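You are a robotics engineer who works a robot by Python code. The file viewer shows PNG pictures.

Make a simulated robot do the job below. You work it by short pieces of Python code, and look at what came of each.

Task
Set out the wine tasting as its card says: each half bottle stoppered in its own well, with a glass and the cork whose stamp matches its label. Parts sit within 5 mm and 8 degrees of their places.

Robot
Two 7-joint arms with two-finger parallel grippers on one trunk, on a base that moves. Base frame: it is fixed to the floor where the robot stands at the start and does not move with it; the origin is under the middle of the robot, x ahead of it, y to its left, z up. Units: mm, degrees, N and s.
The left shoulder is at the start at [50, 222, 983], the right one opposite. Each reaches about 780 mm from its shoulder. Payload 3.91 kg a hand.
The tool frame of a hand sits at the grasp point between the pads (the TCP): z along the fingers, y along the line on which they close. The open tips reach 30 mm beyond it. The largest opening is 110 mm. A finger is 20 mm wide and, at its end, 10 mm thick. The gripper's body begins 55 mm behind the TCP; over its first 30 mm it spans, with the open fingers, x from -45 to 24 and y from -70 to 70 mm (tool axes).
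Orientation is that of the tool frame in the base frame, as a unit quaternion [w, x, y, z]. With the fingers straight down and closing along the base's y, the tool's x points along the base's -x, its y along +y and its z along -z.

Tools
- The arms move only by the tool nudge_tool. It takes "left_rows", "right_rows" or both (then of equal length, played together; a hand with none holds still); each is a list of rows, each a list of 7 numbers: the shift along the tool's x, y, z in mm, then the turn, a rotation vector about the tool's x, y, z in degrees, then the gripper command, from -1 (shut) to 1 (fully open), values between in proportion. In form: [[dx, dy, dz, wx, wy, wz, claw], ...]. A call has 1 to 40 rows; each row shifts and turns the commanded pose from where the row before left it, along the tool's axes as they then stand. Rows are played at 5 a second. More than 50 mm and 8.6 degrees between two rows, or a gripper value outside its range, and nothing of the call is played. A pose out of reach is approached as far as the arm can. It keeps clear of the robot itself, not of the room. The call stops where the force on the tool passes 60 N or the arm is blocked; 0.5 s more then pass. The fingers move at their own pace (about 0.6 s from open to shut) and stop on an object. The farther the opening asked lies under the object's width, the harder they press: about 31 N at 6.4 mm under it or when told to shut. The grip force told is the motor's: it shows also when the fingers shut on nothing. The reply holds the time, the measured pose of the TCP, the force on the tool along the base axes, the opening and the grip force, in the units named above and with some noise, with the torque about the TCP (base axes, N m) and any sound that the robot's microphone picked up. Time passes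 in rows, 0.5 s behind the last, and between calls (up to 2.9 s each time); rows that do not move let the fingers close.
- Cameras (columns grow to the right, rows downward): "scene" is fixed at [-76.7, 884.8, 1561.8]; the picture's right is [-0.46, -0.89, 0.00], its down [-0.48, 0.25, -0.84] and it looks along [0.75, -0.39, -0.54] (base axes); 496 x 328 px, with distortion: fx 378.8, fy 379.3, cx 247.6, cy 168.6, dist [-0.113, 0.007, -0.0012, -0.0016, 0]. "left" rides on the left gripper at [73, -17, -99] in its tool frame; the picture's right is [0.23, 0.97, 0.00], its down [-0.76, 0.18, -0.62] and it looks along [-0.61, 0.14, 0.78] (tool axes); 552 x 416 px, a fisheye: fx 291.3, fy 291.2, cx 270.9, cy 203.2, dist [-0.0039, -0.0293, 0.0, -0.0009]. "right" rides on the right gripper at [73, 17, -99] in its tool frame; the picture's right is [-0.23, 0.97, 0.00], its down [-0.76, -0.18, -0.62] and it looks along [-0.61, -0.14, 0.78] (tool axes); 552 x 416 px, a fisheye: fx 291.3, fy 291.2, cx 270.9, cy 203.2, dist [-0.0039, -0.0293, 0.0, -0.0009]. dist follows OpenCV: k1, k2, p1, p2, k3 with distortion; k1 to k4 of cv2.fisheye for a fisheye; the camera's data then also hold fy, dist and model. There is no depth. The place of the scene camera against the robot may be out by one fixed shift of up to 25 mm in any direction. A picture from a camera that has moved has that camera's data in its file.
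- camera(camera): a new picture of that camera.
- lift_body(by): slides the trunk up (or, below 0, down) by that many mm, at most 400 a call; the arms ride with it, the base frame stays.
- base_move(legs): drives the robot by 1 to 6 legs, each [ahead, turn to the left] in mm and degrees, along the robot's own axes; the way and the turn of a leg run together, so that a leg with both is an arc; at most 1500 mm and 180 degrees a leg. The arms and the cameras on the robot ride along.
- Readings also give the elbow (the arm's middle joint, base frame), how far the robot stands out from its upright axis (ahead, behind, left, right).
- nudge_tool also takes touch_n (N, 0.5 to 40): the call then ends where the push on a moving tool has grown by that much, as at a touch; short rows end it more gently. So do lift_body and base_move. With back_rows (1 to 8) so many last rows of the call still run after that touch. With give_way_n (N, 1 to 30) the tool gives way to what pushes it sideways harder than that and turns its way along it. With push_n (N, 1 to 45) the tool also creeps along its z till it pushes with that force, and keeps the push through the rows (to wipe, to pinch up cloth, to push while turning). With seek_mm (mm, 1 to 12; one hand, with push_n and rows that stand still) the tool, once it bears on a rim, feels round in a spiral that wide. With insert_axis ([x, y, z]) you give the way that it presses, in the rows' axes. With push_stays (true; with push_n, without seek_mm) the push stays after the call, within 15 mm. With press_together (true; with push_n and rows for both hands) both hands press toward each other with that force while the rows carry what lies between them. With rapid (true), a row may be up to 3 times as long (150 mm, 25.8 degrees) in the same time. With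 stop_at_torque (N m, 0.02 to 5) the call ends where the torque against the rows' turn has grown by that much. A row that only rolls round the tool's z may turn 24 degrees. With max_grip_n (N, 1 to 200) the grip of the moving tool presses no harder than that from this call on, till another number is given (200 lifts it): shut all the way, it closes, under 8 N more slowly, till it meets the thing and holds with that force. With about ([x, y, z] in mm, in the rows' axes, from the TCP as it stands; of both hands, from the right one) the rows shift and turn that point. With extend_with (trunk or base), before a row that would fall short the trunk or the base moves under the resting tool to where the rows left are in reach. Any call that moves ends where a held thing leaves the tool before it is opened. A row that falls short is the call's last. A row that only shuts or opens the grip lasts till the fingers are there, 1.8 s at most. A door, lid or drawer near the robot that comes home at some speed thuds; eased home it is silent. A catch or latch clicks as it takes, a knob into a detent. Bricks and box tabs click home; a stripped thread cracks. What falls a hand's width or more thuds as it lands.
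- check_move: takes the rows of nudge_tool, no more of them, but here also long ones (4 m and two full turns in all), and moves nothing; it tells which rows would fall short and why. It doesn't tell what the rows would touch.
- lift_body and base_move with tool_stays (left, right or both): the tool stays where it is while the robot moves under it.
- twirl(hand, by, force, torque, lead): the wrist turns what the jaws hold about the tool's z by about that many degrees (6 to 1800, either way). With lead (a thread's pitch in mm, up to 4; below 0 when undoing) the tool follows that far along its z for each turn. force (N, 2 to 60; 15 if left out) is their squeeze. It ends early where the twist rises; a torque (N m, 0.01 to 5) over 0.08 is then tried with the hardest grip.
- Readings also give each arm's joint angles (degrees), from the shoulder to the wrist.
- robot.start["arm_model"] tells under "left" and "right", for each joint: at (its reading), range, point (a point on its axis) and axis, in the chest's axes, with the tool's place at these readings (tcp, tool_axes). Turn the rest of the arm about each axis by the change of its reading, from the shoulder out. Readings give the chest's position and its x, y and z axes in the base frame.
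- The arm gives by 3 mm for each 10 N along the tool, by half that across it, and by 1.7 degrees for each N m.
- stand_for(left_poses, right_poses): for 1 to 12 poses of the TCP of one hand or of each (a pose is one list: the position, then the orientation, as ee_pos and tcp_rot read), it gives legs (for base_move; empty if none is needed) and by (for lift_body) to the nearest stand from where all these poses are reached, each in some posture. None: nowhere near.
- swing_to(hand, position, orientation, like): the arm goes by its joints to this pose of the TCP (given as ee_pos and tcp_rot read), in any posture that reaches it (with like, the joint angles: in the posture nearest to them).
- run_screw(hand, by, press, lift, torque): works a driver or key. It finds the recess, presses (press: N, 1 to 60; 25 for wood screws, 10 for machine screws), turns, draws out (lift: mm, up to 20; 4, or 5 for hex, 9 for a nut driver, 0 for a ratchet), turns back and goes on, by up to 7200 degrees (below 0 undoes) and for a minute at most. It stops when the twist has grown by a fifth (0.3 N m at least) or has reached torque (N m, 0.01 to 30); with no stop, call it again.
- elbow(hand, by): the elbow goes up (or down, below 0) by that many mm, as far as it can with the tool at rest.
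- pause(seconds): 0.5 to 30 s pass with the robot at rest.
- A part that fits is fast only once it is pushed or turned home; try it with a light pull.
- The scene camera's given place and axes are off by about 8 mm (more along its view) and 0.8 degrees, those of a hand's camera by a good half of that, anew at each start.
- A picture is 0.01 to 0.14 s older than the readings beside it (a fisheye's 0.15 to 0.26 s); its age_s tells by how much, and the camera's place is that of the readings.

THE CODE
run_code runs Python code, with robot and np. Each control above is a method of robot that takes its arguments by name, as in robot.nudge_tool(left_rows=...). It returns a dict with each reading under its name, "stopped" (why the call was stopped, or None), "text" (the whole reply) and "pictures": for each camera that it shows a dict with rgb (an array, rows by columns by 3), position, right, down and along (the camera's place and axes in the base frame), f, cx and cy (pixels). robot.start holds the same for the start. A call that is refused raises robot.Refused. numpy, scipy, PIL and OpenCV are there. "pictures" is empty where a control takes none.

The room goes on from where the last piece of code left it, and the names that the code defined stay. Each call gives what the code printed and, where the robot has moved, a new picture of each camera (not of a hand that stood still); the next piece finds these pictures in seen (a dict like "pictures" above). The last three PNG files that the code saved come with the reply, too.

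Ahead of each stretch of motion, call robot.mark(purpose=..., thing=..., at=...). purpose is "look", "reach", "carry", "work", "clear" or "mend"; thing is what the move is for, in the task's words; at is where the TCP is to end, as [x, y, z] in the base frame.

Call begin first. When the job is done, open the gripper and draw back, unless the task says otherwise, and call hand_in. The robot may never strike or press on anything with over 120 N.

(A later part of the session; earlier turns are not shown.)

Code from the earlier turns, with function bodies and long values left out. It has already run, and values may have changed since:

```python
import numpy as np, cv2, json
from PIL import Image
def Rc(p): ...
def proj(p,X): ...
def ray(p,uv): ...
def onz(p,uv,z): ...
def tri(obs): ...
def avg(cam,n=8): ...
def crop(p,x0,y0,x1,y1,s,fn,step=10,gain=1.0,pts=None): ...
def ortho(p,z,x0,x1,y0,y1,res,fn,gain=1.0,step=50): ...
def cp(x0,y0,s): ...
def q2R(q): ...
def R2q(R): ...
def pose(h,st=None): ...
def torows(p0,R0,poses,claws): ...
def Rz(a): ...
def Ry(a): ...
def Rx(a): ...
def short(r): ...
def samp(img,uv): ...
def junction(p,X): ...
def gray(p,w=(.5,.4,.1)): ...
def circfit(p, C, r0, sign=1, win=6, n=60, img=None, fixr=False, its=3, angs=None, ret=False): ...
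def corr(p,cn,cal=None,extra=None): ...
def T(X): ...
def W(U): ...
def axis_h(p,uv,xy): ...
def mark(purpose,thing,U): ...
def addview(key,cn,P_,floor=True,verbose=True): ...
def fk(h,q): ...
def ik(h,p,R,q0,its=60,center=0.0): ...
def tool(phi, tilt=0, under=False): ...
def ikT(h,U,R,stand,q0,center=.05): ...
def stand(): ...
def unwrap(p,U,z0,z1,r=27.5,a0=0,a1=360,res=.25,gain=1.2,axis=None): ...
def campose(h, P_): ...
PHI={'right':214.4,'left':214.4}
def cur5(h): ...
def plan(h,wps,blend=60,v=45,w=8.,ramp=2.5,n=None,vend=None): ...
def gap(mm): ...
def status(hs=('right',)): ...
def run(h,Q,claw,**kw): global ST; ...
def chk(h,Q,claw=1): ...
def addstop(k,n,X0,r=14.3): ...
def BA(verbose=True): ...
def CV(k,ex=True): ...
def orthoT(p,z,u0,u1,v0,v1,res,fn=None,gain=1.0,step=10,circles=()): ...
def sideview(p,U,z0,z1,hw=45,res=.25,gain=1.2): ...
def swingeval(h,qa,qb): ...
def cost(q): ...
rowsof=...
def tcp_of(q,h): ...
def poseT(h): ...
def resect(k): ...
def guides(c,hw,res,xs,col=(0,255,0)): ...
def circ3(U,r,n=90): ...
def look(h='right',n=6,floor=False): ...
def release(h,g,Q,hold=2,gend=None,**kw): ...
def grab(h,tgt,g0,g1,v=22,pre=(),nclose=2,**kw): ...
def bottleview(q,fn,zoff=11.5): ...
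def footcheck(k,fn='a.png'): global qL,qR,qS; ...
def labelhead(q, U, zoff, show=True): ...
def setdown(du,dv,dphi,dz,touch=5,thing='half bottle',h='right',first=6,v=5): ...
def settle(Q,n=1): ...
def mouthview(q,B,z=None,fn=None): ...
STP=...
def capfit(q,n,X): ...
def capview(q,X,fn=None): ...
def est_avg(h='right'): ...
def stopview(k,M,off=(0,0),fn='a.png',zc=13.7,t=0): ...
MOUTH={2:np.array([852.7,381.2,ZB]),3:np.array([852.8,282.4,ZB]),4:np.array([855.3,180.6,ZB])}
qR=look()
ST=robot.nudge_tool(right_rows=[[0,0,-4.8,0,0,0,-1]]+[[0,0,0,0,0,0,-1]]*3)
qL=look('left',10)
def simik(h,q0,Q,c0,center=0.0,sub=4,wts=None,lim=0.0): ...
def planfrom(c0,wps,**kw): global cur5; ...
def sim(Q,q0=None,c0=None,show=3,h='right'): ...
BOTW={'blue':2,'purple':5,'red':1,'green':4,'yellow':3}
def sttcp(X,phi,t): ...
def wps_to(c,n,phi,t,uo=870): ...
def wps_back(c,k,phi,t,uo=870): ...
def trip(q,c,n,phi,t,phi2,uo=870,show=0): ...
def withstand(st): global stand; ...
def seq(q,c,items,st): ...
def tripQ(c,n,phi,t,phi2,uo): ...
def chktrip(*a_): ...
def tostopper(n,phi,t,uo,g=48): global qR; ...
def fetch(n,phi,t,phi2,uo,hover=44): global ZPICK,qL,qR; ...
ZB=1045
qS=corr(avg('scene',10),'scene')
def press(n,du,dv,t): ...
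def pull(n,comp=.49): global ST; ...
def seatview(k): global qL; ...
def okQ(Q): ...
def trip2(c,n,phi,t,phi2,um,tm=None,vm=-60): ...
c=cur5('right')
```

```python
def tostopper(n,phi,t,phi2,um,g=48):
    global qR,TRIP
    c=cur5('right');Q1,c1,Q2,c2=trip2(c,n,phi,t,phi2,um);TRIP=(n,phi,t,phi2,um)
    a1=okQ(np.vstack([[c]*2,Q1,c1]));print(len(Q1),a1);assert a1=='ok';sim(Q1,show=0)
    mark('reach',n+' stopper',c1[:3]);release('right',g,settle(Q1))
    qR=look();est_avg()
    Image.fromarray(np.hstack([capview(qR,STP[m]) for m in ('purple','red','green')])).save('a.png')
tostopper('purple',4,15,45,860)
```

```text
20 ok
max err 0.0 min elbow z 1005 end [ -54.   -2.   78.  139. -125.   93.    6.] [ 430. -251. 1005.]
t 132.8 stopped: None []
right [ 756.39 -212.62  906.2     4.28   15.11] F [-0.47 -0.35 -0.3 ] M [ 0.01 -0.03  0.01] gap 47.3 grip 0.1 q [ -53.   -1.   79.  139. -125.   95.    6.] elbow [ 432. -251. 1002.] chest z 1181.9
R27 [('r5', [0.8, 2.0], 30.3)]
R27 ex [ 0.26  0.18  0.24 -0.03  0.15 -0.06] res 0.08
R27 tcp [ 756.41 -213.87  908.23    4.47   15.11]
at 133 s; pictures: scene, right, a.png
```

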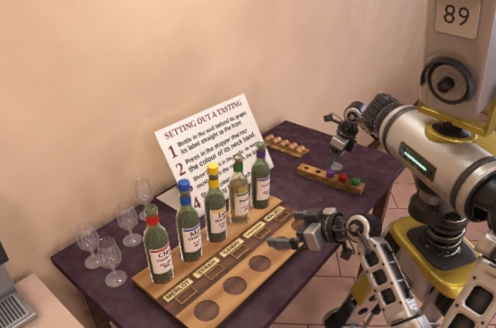

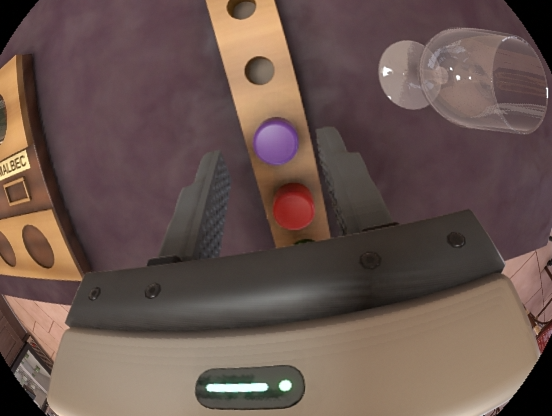

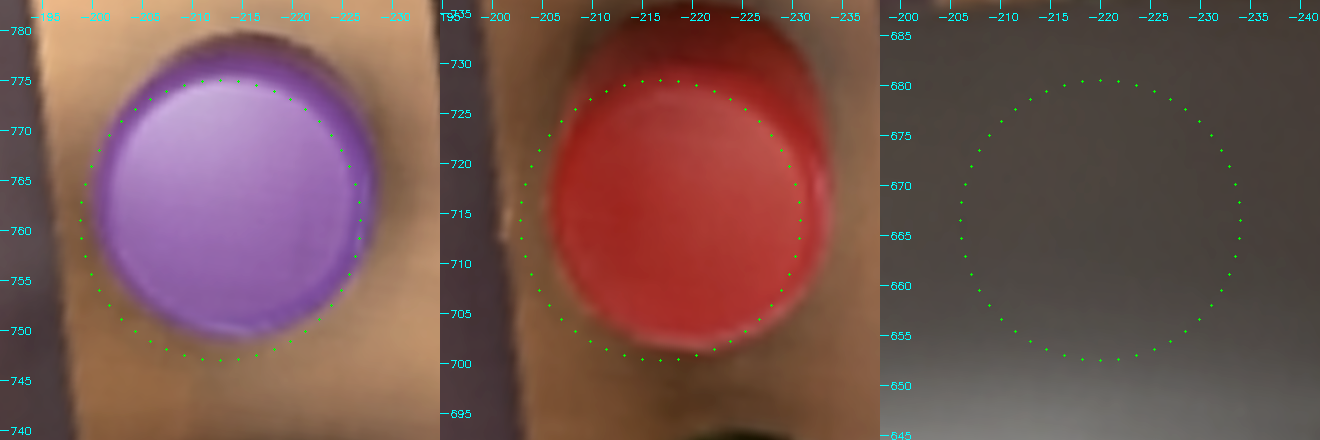

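```python
def fetch(hover=46,go=True):
    global qR,qL,qS,ZPICK
    n,phi,t,phi2,um=TRIP
    tcp=sttcp(STP[n],phi,t);mark('reach',n+' stopper',tcp)
    grab('right',(*tcp,phi,t),48,40,v=16)
    assert 24<ST['right_finger_gap']<31 and not ST['stopped']
    ZPICK=ST['right_ee_pos'][2];c=cur5('right');k=BOTW[n]
    if not go: return
    p=c;p2=sttcp(MOUTH[k]+[0,0,22],phi2,t)
    w2=[(p[0],p[1],p[2]+45,phi,t),((p[0]+um)/2+10,-170,1000,phi+(phi2-phi)*.3,t),(um-15,-30,1142,phi+(phi2-phi)*.7,t),(p2[0],p2[1]-10,1142,phi2,t),(p2[0],p2[1],ZPICK+220.4+hover,phi2,t)]
    Q=plan('right',w2,blend=[22,70,60,14],v=42,ramp=3)
    a1=okQ(np.vstack([Q,Q[-1]-[0,0,hover+10,0,0]]));print(len(Q),a1);sim(Q,show=0);assert a1=='ok'
    mark('carry',n+' stopper to its bottle',Q[-1][:3]-[0,0,hover])
    run('right',settle(Q),-1);aimview(k,t)
def aimview(k,t):
    global qR,qL,qS
    qR=look();qL=look('left',8);qS=corr(avg('scene',10),'scene');M=MOUTH[k]
    stopview(k,M,t=t)
    for q in (qL,qS):
        d=T(q['position'])[:2]-M[:2];d/=np.linalg.norm(d);print('image right =',np.array([-d[1],d[0]]))
    Image.fromarray(np.hstack([guides(sideview(q,M,1010,1130,hw=40,res=.15),40,.15,[-14.5,0,14.5]) for q in (qL,qS)])).save('c.png')
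STP['purple']=np.array([762.8,-213.3,846]);STP['red']=np.array([714.3,-218.3,846]);STP['green']=np.array([666.5,-221,846])
fetch()
```

```text
t 135.0 stopped: None []
right [ 755.69 -215.9   859.9     3.47   15.09] F [-0.44  1.04 -0.7 ] M [ 0.01 -0.    0.04] gap 27.7 grip 31.1 q [ -51.   -5.   72.  134. -133.   88.    2.] elbow [ 422. -230.  992.] chest z 1181.8
15 ok
max err 0.0 min elbow z 991 end [-51.  86.  81. 126. -84. 105.  43.] [ 804. -216. 1179.]
t 138.4 stopped: None []
right [ 848.98   79.28 1122.3    45.16   14.69] F [-0.63  0.58 -0.2 ] M [-0.04 -0.01  0.01] gap 27.7 grip 30.2 q [-54.  87.  84. 126. -84. 105.  44.] elbow [ 808. -214. 1183.] chest z 1180.2
R28 [('r1', [1.4, 3.3], 30.1), ('r2', [1.7, 3.6], 30.2), ('r3', [2.0, 3.7], 30.3), ('r4', [1.9, 3.8], 30.2)]
R28 ex [ 0.8   0.75 -0.07 -0.31  0.16 -0.  ] res 0.27
R28 tcp [ 849.33   79.26 1124.77   45.32   14.23]
L24 [('r1', [1.2, 1.1], 29.6), ('r2', [1.5, 1.1], 29.8)]
L24 ex [-0.06 -0.26 -0.3   0.08  0.02  0.01] res 0.14
L24 tcp [621.27 251.58 965.95 183.73 -62.87]
plug tip [ 853.21   82.95 1070.29] mouth [ 853.5   80.  1045. ]
image right = [-0.39 -0.92]
image right = [-0.79 -0.61]
at 138 s; pictures: scene, right, a.png, c.png
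```

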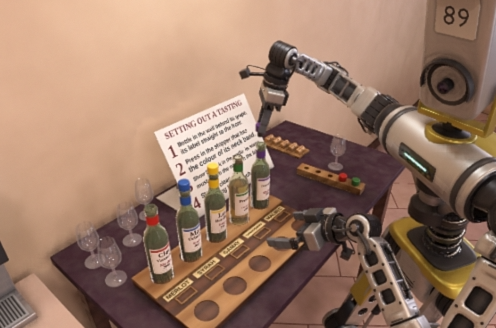

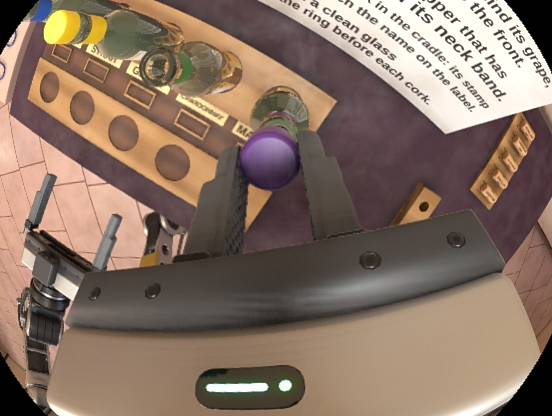

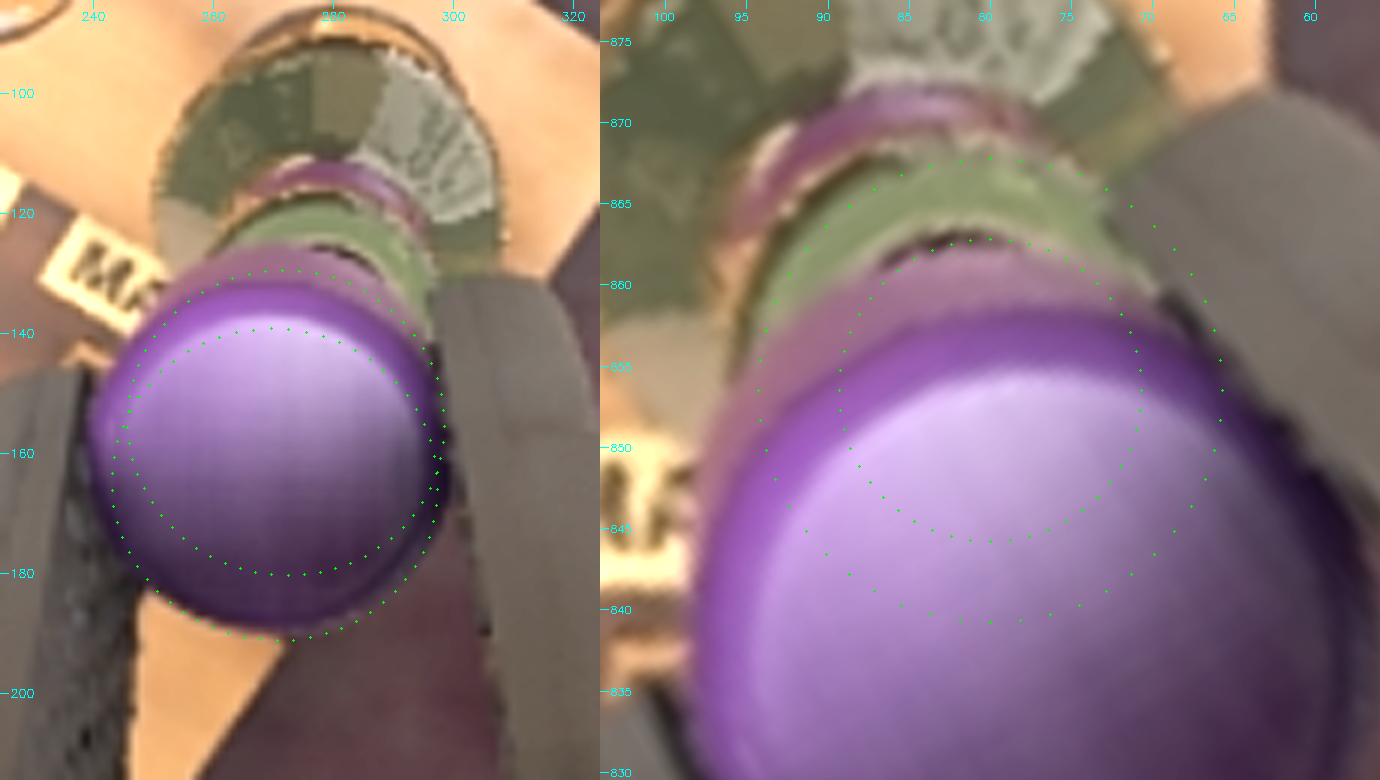

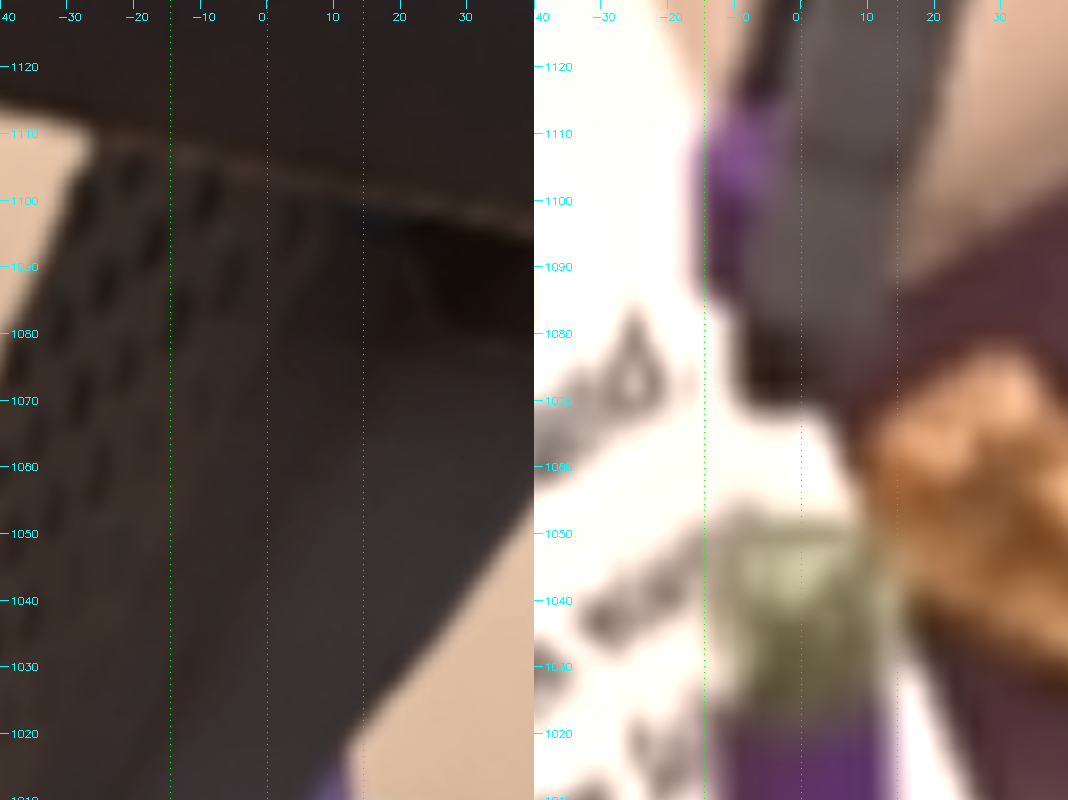

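```python
Image.fromarray(mouthview(qR,MOUTH[4])).save('b.png')
press('purple',.3,-3.4,15)
qR=look();qS=corr(avg('scene',10),'scene')
Image.fromarray(np.hstack([crop(qR,225,85,325,215,6,None,step=20,gain=1.3),guides(sideview(qS,MOUTH[5],990,1107,hw=40,res=.15),40,.15,[-14.5,0,14.5])[:780]])).save('a.png')
```

```text
t 141.7 stopped: stopped in row 13 (right hand): the force on the tool changed by as much as was asked; the commanded pose now lies on the row's line, as far along as the tool got []
right [ 849.67   73.59 1079.4    45.2    15.34] F [-0.82 -0.42  3.4 ] M [-0.15  0.11  0.02] gap 27.7 grip 31.1 q [-53.  82.  76. 130. -90.  99.  42.] elbow [ 793. -232. 1160.] chest z 1176.2
over the seat by -0.8999999999998636
R29 [('r1', [0.4, 0.2], 30.1), ('r2', [0.6, 0.7], 30.2), ('r3', [0.6, 1.0], 30.2), ('r4', [0.3, 1.2], 30.3)]
R29 ex [ 0.45  0.34 -0.14 -0.06  0.03 -0.02] res 0.22
R29 tcp [ 849.43   73.58 1079.24   45.23   15.25]
at 142 s; pictures: scene, right, b.png, a.png
```

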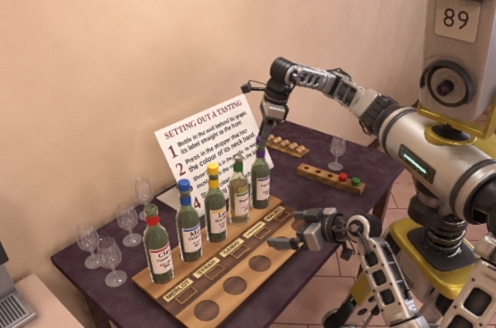

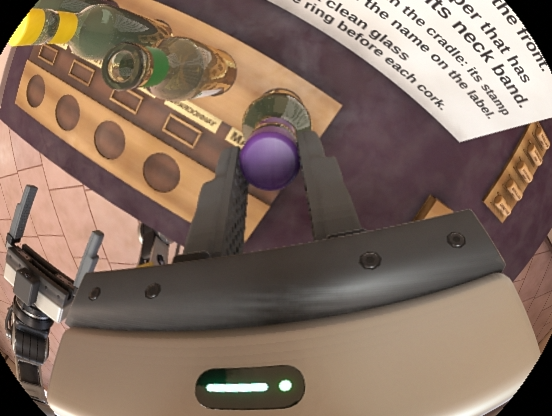

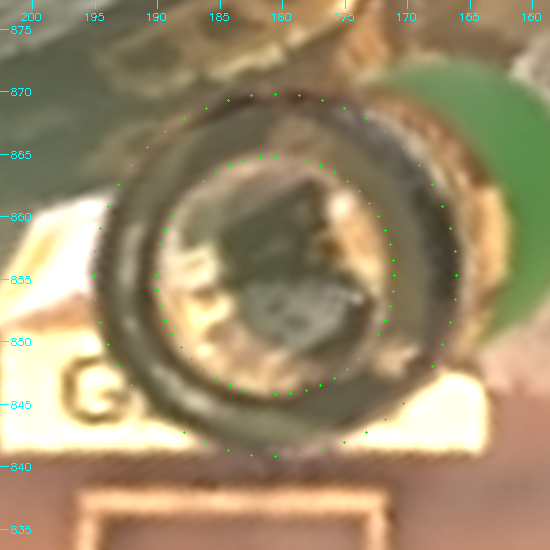

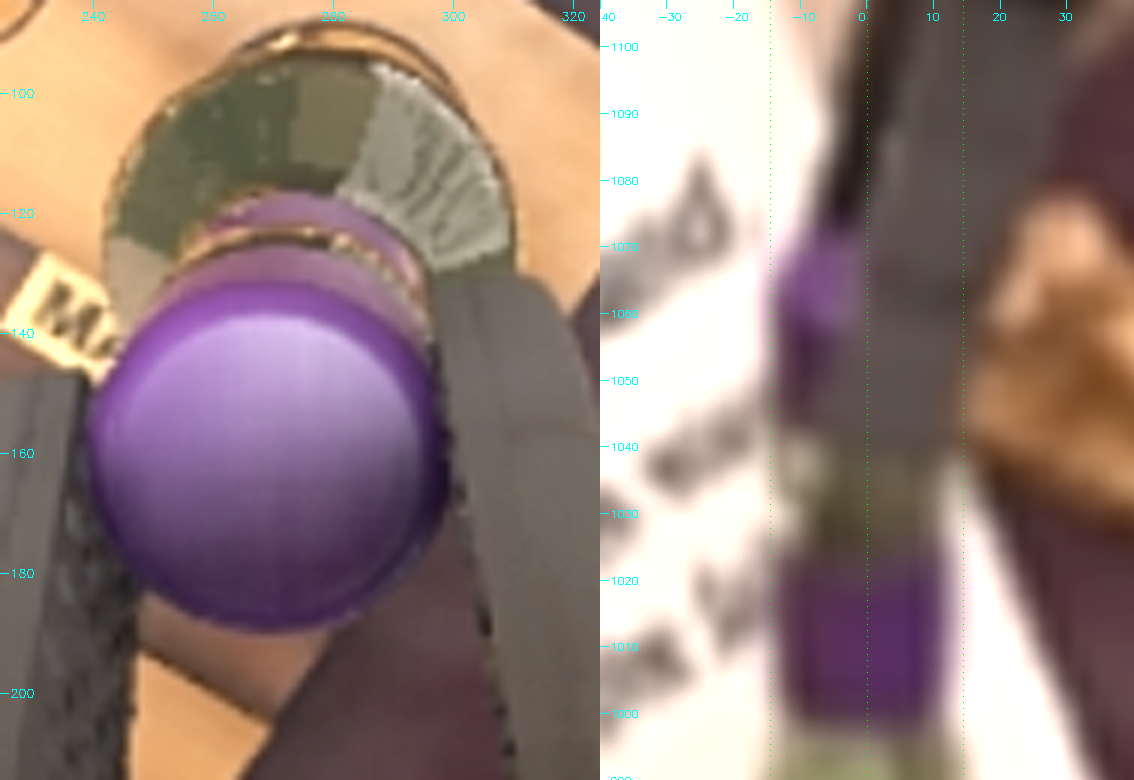

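```python
pull('purple')
c=cur5('right')
for phi,t,phi2 in [(45,15,55),(50,15,55),(50,10,55),(60,15,60),(135,15,70),(140,15,70)]:
    for um in (820,860):
        Q1,c1,Q2,c2=trip2(c,'green',phi,t,phi2,um)
        a1=okQ(np.vstack([Q1,c1]));a2=okQ(np.vstack([Q1[1::2],Q1[-1:],c1,Q2,c2])[:40]) if a1=='ok' else '-'
        print(phi,t,phi2,um,'|',a1,'|',a2,end=' ');sim(np.vstack([Q1,c1]),show=0)
```

```text
t 142.6 stopped: None []
right [ 850.12   73.62 1079.5    45.2    15.34] F [-0.02  0.22 -6.5 ] M [ 0.01  0.04 -0.02] gap 27.7 grip 30.5 q [-52.  82.  76. 130. -90.  99.  42.] elbow [ 794. -231. 1158.] chest z 1177.1
pulled 3.3810000000000002 mean [-0.17, -0.08, -5.24] rose 0.09999999999990905
45 15 55 820 | ok |  row 9, 15, 16, 17, 18, 19, 20, 21, 22 (row 9: the arm would meet the robot's body; short by 18.0 mm a max err 0.0 min elbow z 996 end [ -50.  -23.   86.  136. -117.   95.  -58.] [ 357. -172.  996.]
45 15 55 860 | ok | ok max err 0.0 min elbow z 997 end [ -51.  -23.   86.  136. -117.   94.  -58.] [ 356. -173.  997.]
50 15 55 820 | ok | ok max err 0.0 min elbow z 997 end [ -51.  -22.   86.  135. -116.   95.  -62.] [ 360. -178.  997.]
50 15 55 860 | ok | ok max err 0.0 min elbow z 998 end [ -51.  -22.   86.  135. -115.   95.  -62.] [ 359. -179.  998.]
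50 10 55 820 | ok |  row 19, 20 (row 19: joint 1, 6 at its end (1 is at the shoulder); short by 8.0 mm and 0.0 degrees; an max err 5.0 min elbow z 1004 end [ -54.  -19.   82.  137. -120.   96.  -57.] [ 363. -192. 1004.]
50 10 55 860 | ok |  row 20 (row 20: joint 1, 6 at its end (1 is at the shoulder); short by 11.0 mm and 0.0 degrees; anoth max err 1.4 min elbow z 1005 end [ -54.  -19.   81.  137. -120.   96.  -57.] [ 363. -193. 1005.]
60 15 60 820 | ok | ok max err 0.0 min elbow z 1000 end [ -52.  -19.   85.  133. -114.   97.  -71.] [ 365. -189. 1000.]
60 15 60 860 | ok | ok max err 0.0 min elbow z 1001 end [ -53.  -19.   85.  133. -114.   97.  -71.] [ 365. -190. 1001.]
135 15 70 820 | ok | ok max err 4.6 min elbow z 1031 end [ -62.   -2.   73.  129. -111.  104. -128.] [ 417. -266. 1031.]
135 15 70 860 | ok | ok max err 1.8 min elbow z 1031 end [ -62.   -2.   73.  129. -111.  104. -128.] [ 417. -267. 1031.]
140 15 70 820 |  row 12 (row 12: joint 1, 6 at its end (1 is at the shoulder); short by 40.0 mm and 8.0 degrees; anoth | - max err 7.6 min elbow z 1033 end [ -62.   -1.   73.  129. -111.  105. -132.] [ 421. -270. 1033.]
140 15 70 860 | ok | ok max err 4.6 min elbow z 1034 end [ -62.   -1.   72.  129. -111.  105. -132.] [ 421. -270. 1034.]
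at 143 s; pictures: scene
```

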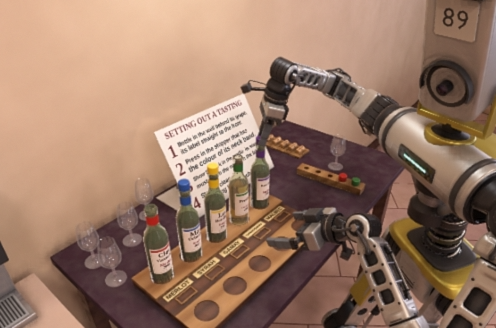

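```python
MOUTH[4]=np.array([855.2,180.7,ZB])
tostopper('green',55,15,60,835,g=46)
```

```text
14 ok
max err 0.0 min elbow z 1011 end [ -55.  -18.   91.  138. -107.  100.  -62.] [ 364. -201. 1011.]
t 146.7 stopped: None []
right [ 664.92 -224.82  902.2    54.93   15.19] F [ 0.29 -0.34  0.1 ] M [-0.01 -0.02  0.03] gap 45.5 grip 0.0 q [ -56.  -18.   90.  138. -107.   98.  -61.] elbow [ 363. -205. 1016.] chest z 1176.8
R30 []
R30 tcp [ 665.1  -225.64  901.36   55.02   15.12]
at 147 s; pictures: scene, right, a.png
```

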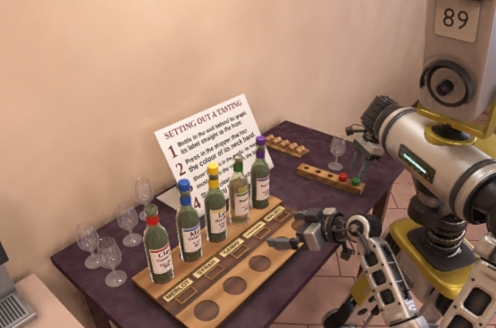

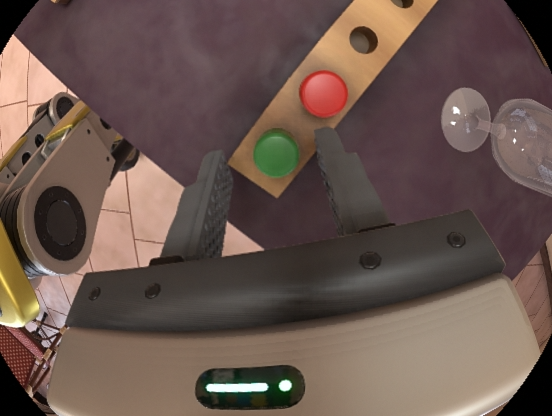

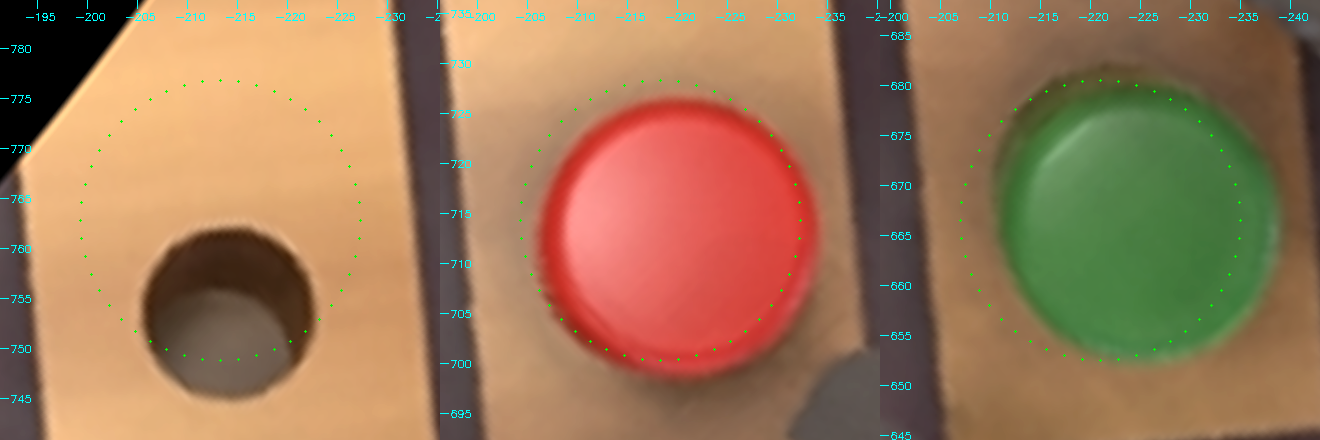

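```python
STP['green']=np.array([665.5,-224.6,846]);STP['red']=np.array([712.5,-220,846])
fetch()
```

```text
t 148.7 stopped: None []
right [ 661.92 -229.75  863.5    54.96   15.02] F [0.26 0.11 1.  ] M [-0.01 -0.04 -0.03] gap 27.7 grip 31.0 q [ -58.  -20.   82.  134. -112.   92.  -65.] elbow [ 355. -199. 1022.] chest z 1176.7
18 ok
max err 0.0 min elbow z 1019 end [-49. 105.  70. 114. -80.  92.  34.] [ 834. -145. 1236.]
t 152.7 stopped: None []
right [ 851.02  177.55 1129.4    60.17   14.9 ] F [ 0.09 -0.04 -0.5 ] M [-0.02  0.01  0.03] gap 27.7 grip 31.1 q [-46. 106.  66. 115. -80.  90.  34.] elbow [ 834. -146. 1245.] chest z 1178.9
R31 [('r1', [-1.0, 2.5], 30.2), ('r2', [-0.1, 2.9], 30.2), ('r3', [0.6, 3.2], 30.2)]
R31 ex [ 0.47  0.48 -0.   -0.23  0.13  0.11] res 0.49
R31 tcp [ 850.8   176.81 1129.27   60.21   14.69]
L25 [('r1', [0.9, 0.8], 29.6), ('r2', [1.3, 0.9], 29.8)]
L25 ex [-0.05 -0.22 -0.28  0.07  0.02  0.02] res 0.15
L25 tcp [621.31 251.68 966.01 183.73 -62.87]
plug tip [ 853.73  181.8  1074.84] mouth [ 855.2  180.7 1045. ]
image right = [-0.14 -0.99]
image right = [-0.74 -0.67]
at 153 s; pictures: scene, right, a.png, c.png
```

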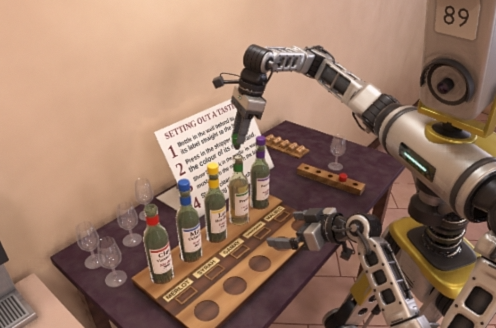

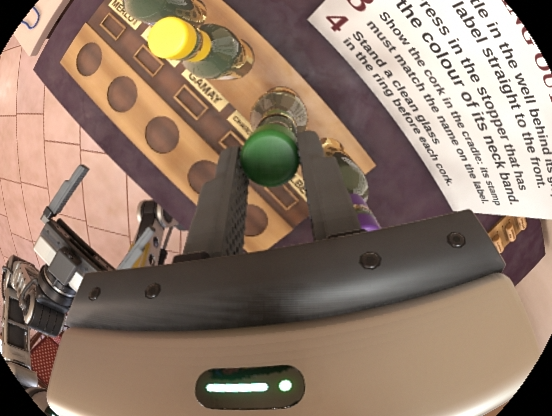

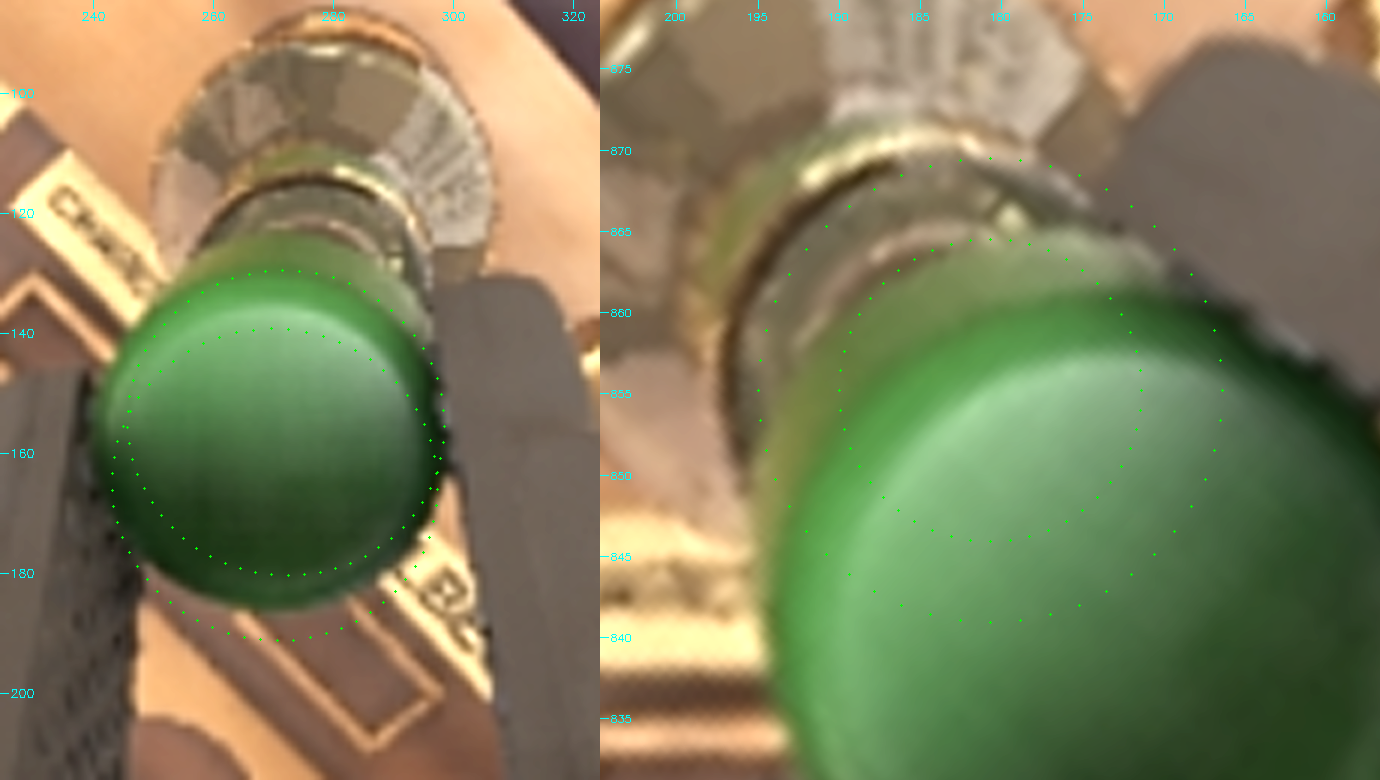

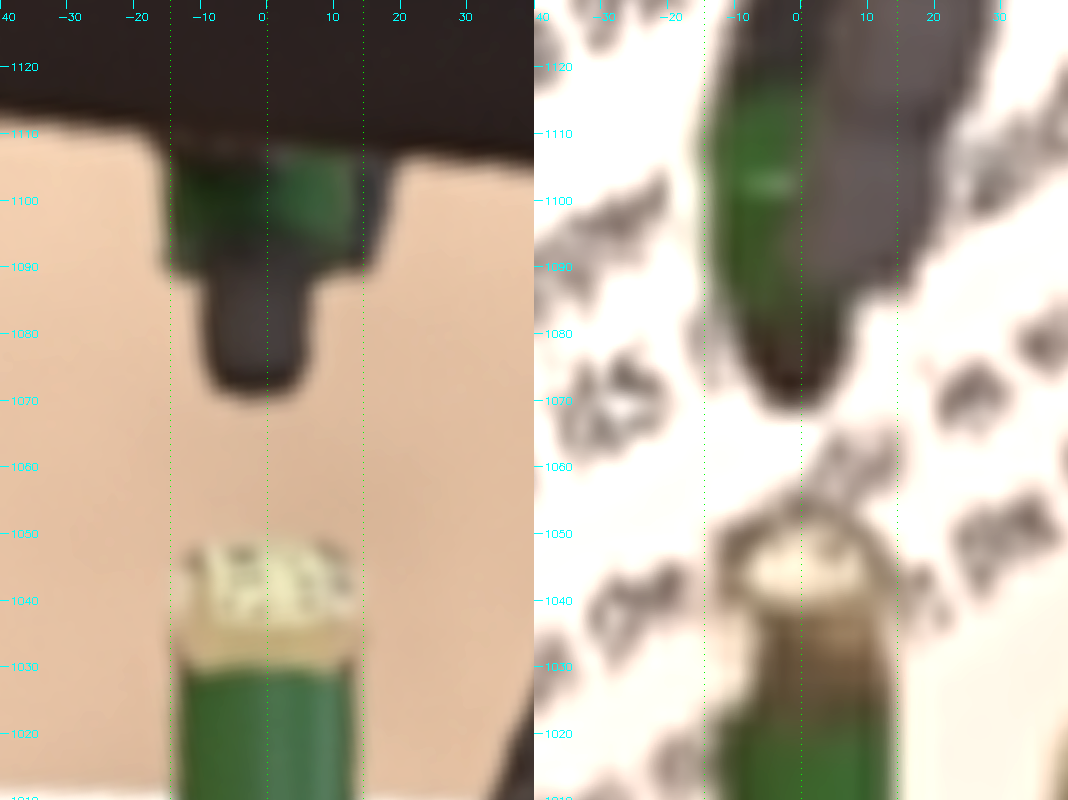

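```python
press('green',0,-1.6,15);seatview(4)
```

```text
t 156.1 stopped: stopped in row 14 (right hand): the force on the tool changed by as much as was asked; the commanded pose now lies on the row's line, as far along as the tool got []
right [ 850.37  175.44 1083.9    60.03   15.71] F [-1.12 -0.62  3.7 ] M [ 0.03 -0.06  0.  ] gap 27.5 grip 30.8 q [-44. 103.  56. 119. -85.  82.  35.] elbow [ 832. -158. 1237.] chest z 1183.3
over the seat by 0.0
L26 [('r1', [1.8, 1.7], 29.8), ('r2', [2.1, 1.4], 29.9)]
L26 ex [-0.03 -0.34 -0.39  0.11  0.04  0.  ] res 0.16
L26 tcp [620.97 251.59 965.79 183.75 -62.84]
at 156 s; pictures: scene, right, a.png
```

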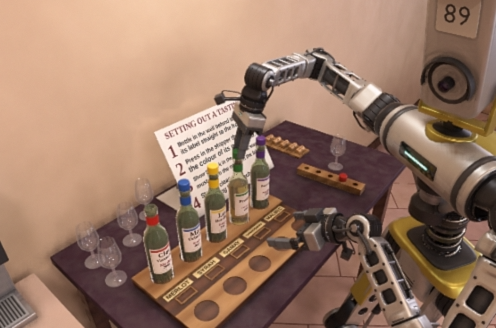

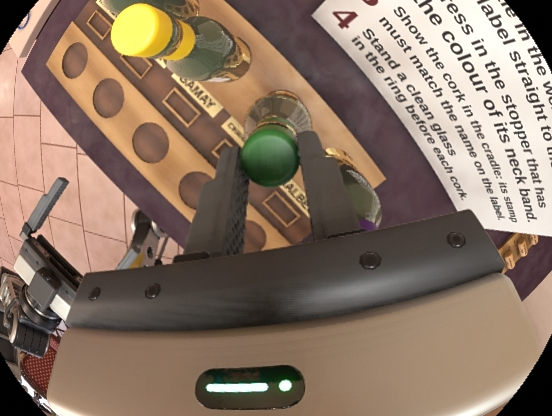

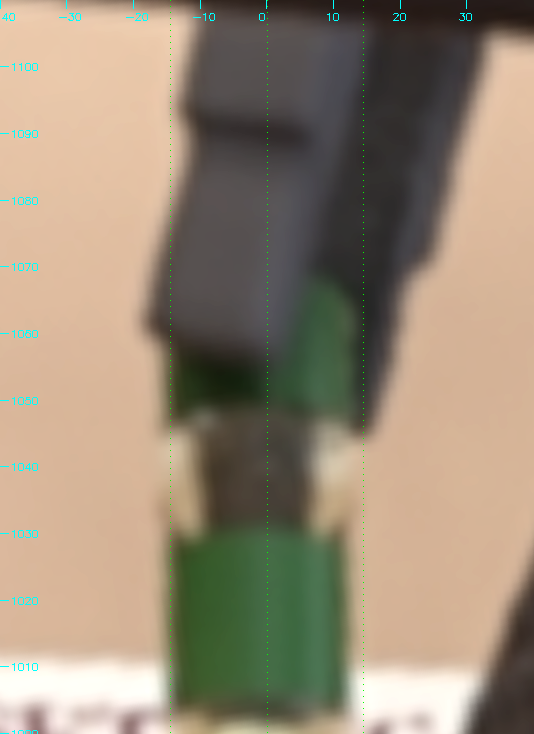

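```python
pull('green')
def sttcp(X,phi,t): return np.array(X,float)-[0,0,7.3]-(21 if t==0 else 23.5 if t<=20 else 25.5)*tool(phi,t)[:,2]
c=cur5('right')
for phi,t,phi2 in [(50,20,60),(50,30,50),(50,35,50),(30,35,30),(60,35,70),(30,40,20)]:
    for um in (860,920):
        Q1,c1,Q2,c2=trip2(c,'red',phi,t,phi2,um)
        a1=okQ(np.vstack([Q1,c1]));QQ=np.vstack([Q1[1::2],Q1[-1:],c1,Q2[1::2] if len(Q2)>28 else Q2,c2]);a2=okQ(QQ[:40]) if a1=='ok' else '-'
        print(phi,t,phi2,um,len(QQ),'|',a1,'|',a2,end=' ');sim(np.vstack([Q1,c1,Q2]),show=0)
```

```text
t 156.9 stopped: None []
right [ 853.01  175.55 1083.8    60.13   15.37] F [-0.31  0.56 -5.1 ] M [ 0.07 -0.06  0.  ] gap 27.4 grip 31.6 q [-44. 103.  56. 119. -85.  82.  35.] elbow [ 832. -158. 1237.] chest z 1183.3
pulled 3.528 mean [0.22, 1.04, -4.2] rose -0.10000000000013642
50 20 60 860 36 | ok |  row 32, 33, 34, 35, 36 (row 32: joint 1, 2 at its end (1 is at the shoulder); short by 13.0 mm and 0. max err 53.1 min elbow z 991 end [-62. 146.  66.  77. -78.  66.  35.] [ 815.   56. 1296.]
50 20 60 920 36 | ok |  row 32, 33, 34, 35, 36 (row 32: joint 1, 2 at its end (1 is at the shoulder); short by 12.0 mm and 0. max err 54.9 min elbow z 991 end [-62. 146.  65.  77. -77.  65.  35.] [ 815.   53. 1298.]
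50 30 50 860 36 |  row 15 (row 15: the arm would meet the robot's body; short by 22.0 mm and 0.0 degrees; another postur | - max err 39.7 min elbow z 976 end [-61. 147.  65.  82. -90.  62.  54.] [ 813.   57. 1300.]
50 30 50 920 36 |  row 16 (row 16: the arm would meet the robot's body; short by 20.0 mm and 0.0 degrees; another postur | - max err 33.6 min elbow z 977 end [-66. 147.  71.  80. -93.  66.  53.] [ 816.   64. 1284.]
50 35 50 860 36 |  row 15 (row 15: the arm would meet the robot's body; short by 31.0 mm and 0.0 degrees; another postur | - max err 26.0 min elbow z 970 end [-65. 147.  69.  83. -98.  63.  58.] [ 816.   64. 1286.]
50 35 50 920 36 |  row 16, 17, 18 (row 16: the arm would meet the robot's body; short by 28.0 mm and 0.0 degrees; anothe | - max err 27.7 min elbow z 971 end [-64. 147.  68.  83. -97.  62.  58.] [ 815.   62. 1290.]
30 35 30 860 36 |  row 14, 15, 16, 17 (row 14: the arm would meet the robot's body; short by 33.0 mm and 0.0 degrees; an | - max err 53.0 min elbow z 923 end [ -65.  147.   70.   86. -104.   72.   79.] [ 816.   63. 1288.]
30 35 30 920 37 |  row 15, 16, 17, 18 (row 15: the arm would meet the robot's body; short by 32.0 mm and 0.0 degrees; an | - max err 52.1 min elbow z 923 end [ -65.  147.   71.   86. -104.   72.   79.] [ 816.   64. 1287.]
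60 35 70 860 36 |  row 15 (row 15: the arm would meet the robot's body; short by 7.0 mm and 0.0 degrees; another posture | - max err 11.3 min elbow z 977 end [-64. 146.  66.  78. -84.  54.  30.] [ 816.   60. 1289.]
60 35 70 920 36 |  row 16 (row 16: the arm would meet the robot's body; short by 7.0 mm and 0.0 degrees; another posture | - max err 8.6 min elbow z 978 end [-66. 147.  68.  77. -85.  55.  30.] [ 817.   63. 1284.]
30 40 20 860 36 |  row 14, 15, 16, 17 (row 14: the arm would meet the robot's body; short by 44.0 mm and 0.0 degrees; an | - max err 65.4 min elbow z 916 end [ -65.  147.   70.   89. -110.   77.   91.] [ 816.   64. 1286.]
30 40 20 920 37 |  row 15, 16, 17, 18 (row 15: the arm would meet the robot's body; short by 45.0 mm and 0.0 degrees; an | - max err 74.8 min elbow z 917 end [ -61.  146.   65.   92. -107.   73.   92.] [ 814.   52. 1301.]
at 157 s; pictures: scene
```

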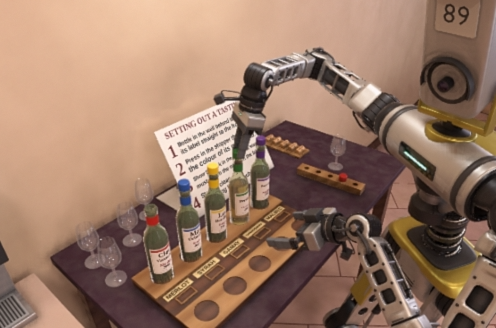

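```python
tostopper('red',50,15,60,835,g=46)
```

```text
16 ok
max err 0.0 min elbow z 1010 end [ -55.   -9.   86.  135. -110.   98.  -50.] [ 400. -232. 1010.]
t 161.3 stopped: None []
right [ 705.81 -225.27  903.2    50.1    14.69] F [ 0.48  0.13 -1.4 ] M [-0.01  0.    0.  ] gap 46.4 grip 0.1 q [ -52.  -10.   88.  135. -111.  100.  -52.] elbow [ 401. -226. 1005.] chest z 1183.3
R32 []
R32 tcp [ 706.28 -225.42  904.18   50.07   14.73]
at 161 s; pictures: scene, right, a.png
```

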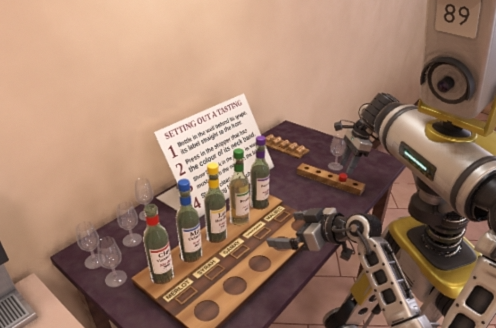

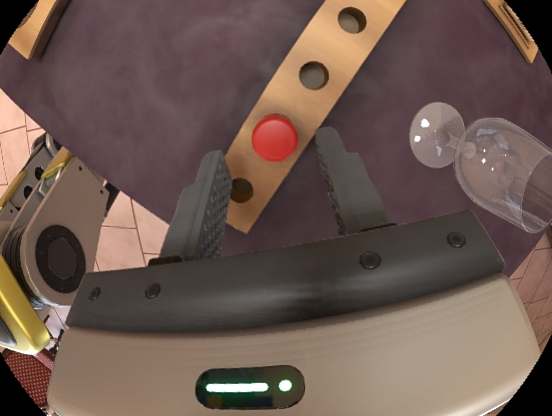

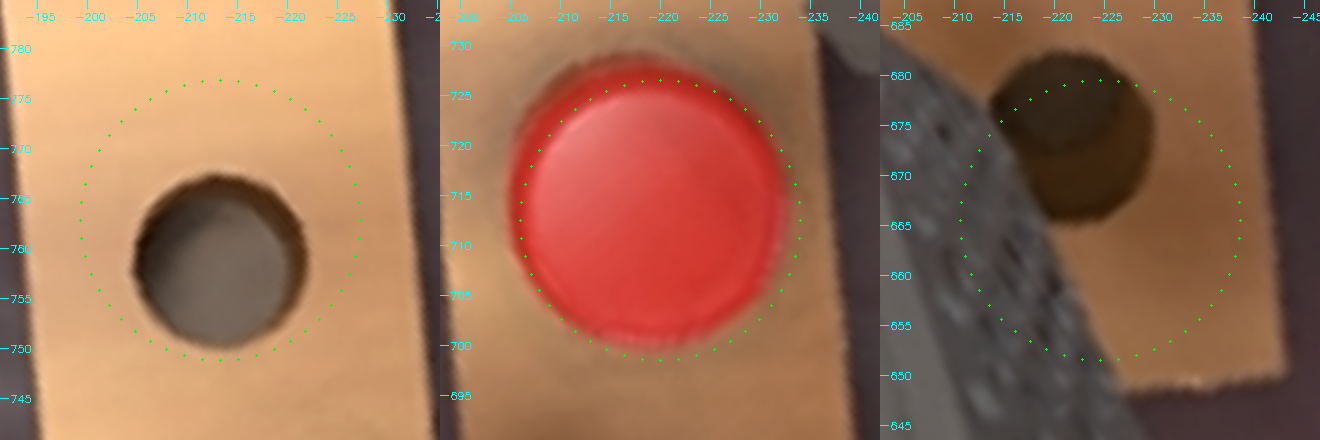

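```python
STP['red']=np.array([713.3,-219,846])
fetch(go=False)
p=cur5('right')
Q=plan('right',[(p[0],p[1],p[2]+45,50,15),(800,-170,1000,48,15),(860,-30,1145,45,15),(920,135,1145,42,15)],blend=[22,70,60],v=42,ramp=2.5)
a1=okQ(Q);print(len(Q),a1);qe=sim(Q,show=0);assert a1=='ok'
st=stand();ax=np.array([st[0],st[1],0]);ce=np.r_[ax+Rz(18)@(Q[-1][:3]-ax),60,15];p2=sttcp(MOUTH[1]+[0,0,22],60,15)
withstand((st[0],st[1],st[2]+18,st[3]));print(ce);sim(planfrom(ce,[(p2[0],p2[1]-10,1142,60,15),(*p2[:2],1070,60,15)]),qe,ce,show=0);withstand(None)
mark('carry','red stopper to the Merlot',p2)
run('right',Q,-1)
ST=robot.base_move(legs=[[0,18]]);PHI['right']+=18;PHI['left']+=18;status(('right','left'));print(stand())
Q=plan('right',[(p2[0],p2[1]-10,1142,60,15),(p2[0],p2[1],ZPICK+220.4+46,60,15)],blend=14,v=40,ramp=2.5)
print(okQ(np.vstack([Q,Q[-1]-[0,0,56,0,0]])))
```

```text
t 163.3 stopped: None []
right [ 708.18 -223.97  861.8    49.74   15.37] F [-0.77 -0.55  0.4 ] M [0.   0.01 0.01] gap 27.5 grip 30.7 q [ -52.  -11.   80.  131. -116.   93.  -54.] elbow [ 392. -220. 1000.] chest z 1183.4
16 ok
max err 0.0 min elbow z 1003 end [-48. 101.  71. 106. -86.  98.  39.] [ 831. -163. 1228.]
[ 861.55  307.01 1145.     60.     15.  ]
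max err 0.0 min elbow z 1235 end [-58. 134.  50.  76. -74.  69.  35.] [ 825.  145. 1288.]
t 166.8 stopped: None []
right [ 922.91  137.26 1143.5    42.44   14.78] F [-0.02 -0.32 -0.4 ] M [-0.04  0.01 -0.01] gap 27.5 grip 31.0 q [-47. 101.  70. 105. -86.  97.  38.] elbow [ 830. -164. 1231.] chest z 1185.4
t 168.3 stopped: None []
right [ 864.23  306.48 1143.8    60.19   14.89] F [-1.12 -0.62  0.3 ] M [-0.01  0.   -0.03] gap 27.5 grip 31.1 q [-47. 101.  70. 105. -86.  97.  38.] elbow [ 871.   -7. 1230.] chest z 1185.4
left [542.67 327.26 967.5  201.43 -62.9 ] F [-0.34 -0.29 -0.2 ] M [-0.03 -0.01  0.  ] gap 109.8 grip 0.0 q [ 28.  17. -68. 128.   4. -64.  33.] elbow [127. 305. 930.] chest z 1185.4
(np.float64(347.4324493934698), np.float64(36.494014693563564), np.float64(73.07079967063838), np.float64(1185.4))
ok
at 168 s; pictures: scene, right, left
```

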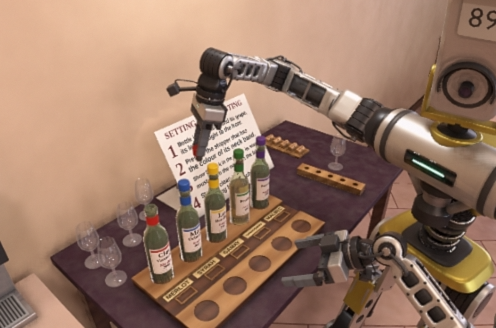

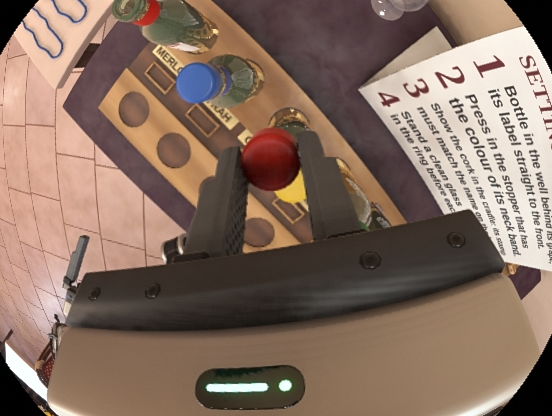

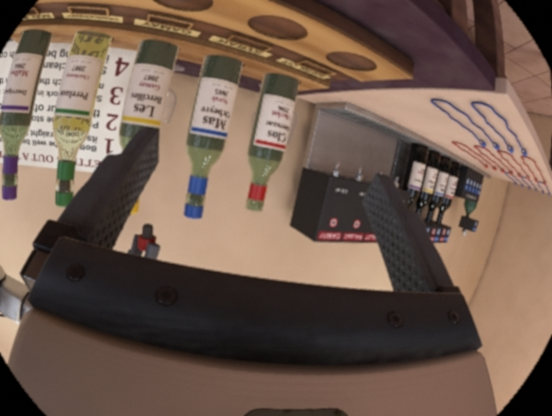

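```python
mark('carry','red stopper to the Merlot',p2)
run('right',settle(Q),-1);aimview(1,15)
```

```text
t 170.2 stopped: None []
right [ 853.76  472.8  1128.2    60.19   14.89] F [-0.58 -0.09  0.5 ] M [-0.02 -0.   -0.02] gap 27.5 grip 31.3 q [-57. 134.  58.  71. -74.  78.  33.] elbow [ 823.  145. 1300.] chest z 1186.9
R33 []
R33 tcp [ 852.41  474.27 1128.21   60.35   14.8 ]
L27 [('r1', [3.8, 3.5], 30.0), ('r2', [3.9, 2.6], 30.0)]
L27 ex [-0.17 -0.42 -0.55  0.21 -0.02 -0.  ] res 0.18
L27 tcp [542.27 324.71 966.6  201.33 -62.78]
plug tip [ 855.14  479.5  1073.79] mouth [ 855.5  479.  1045. ]
image right = [ 0.45 -0.89]
image right = [-0.53 -0.85]
at 170 s; pictures: scene, right, a.png, c.png
```

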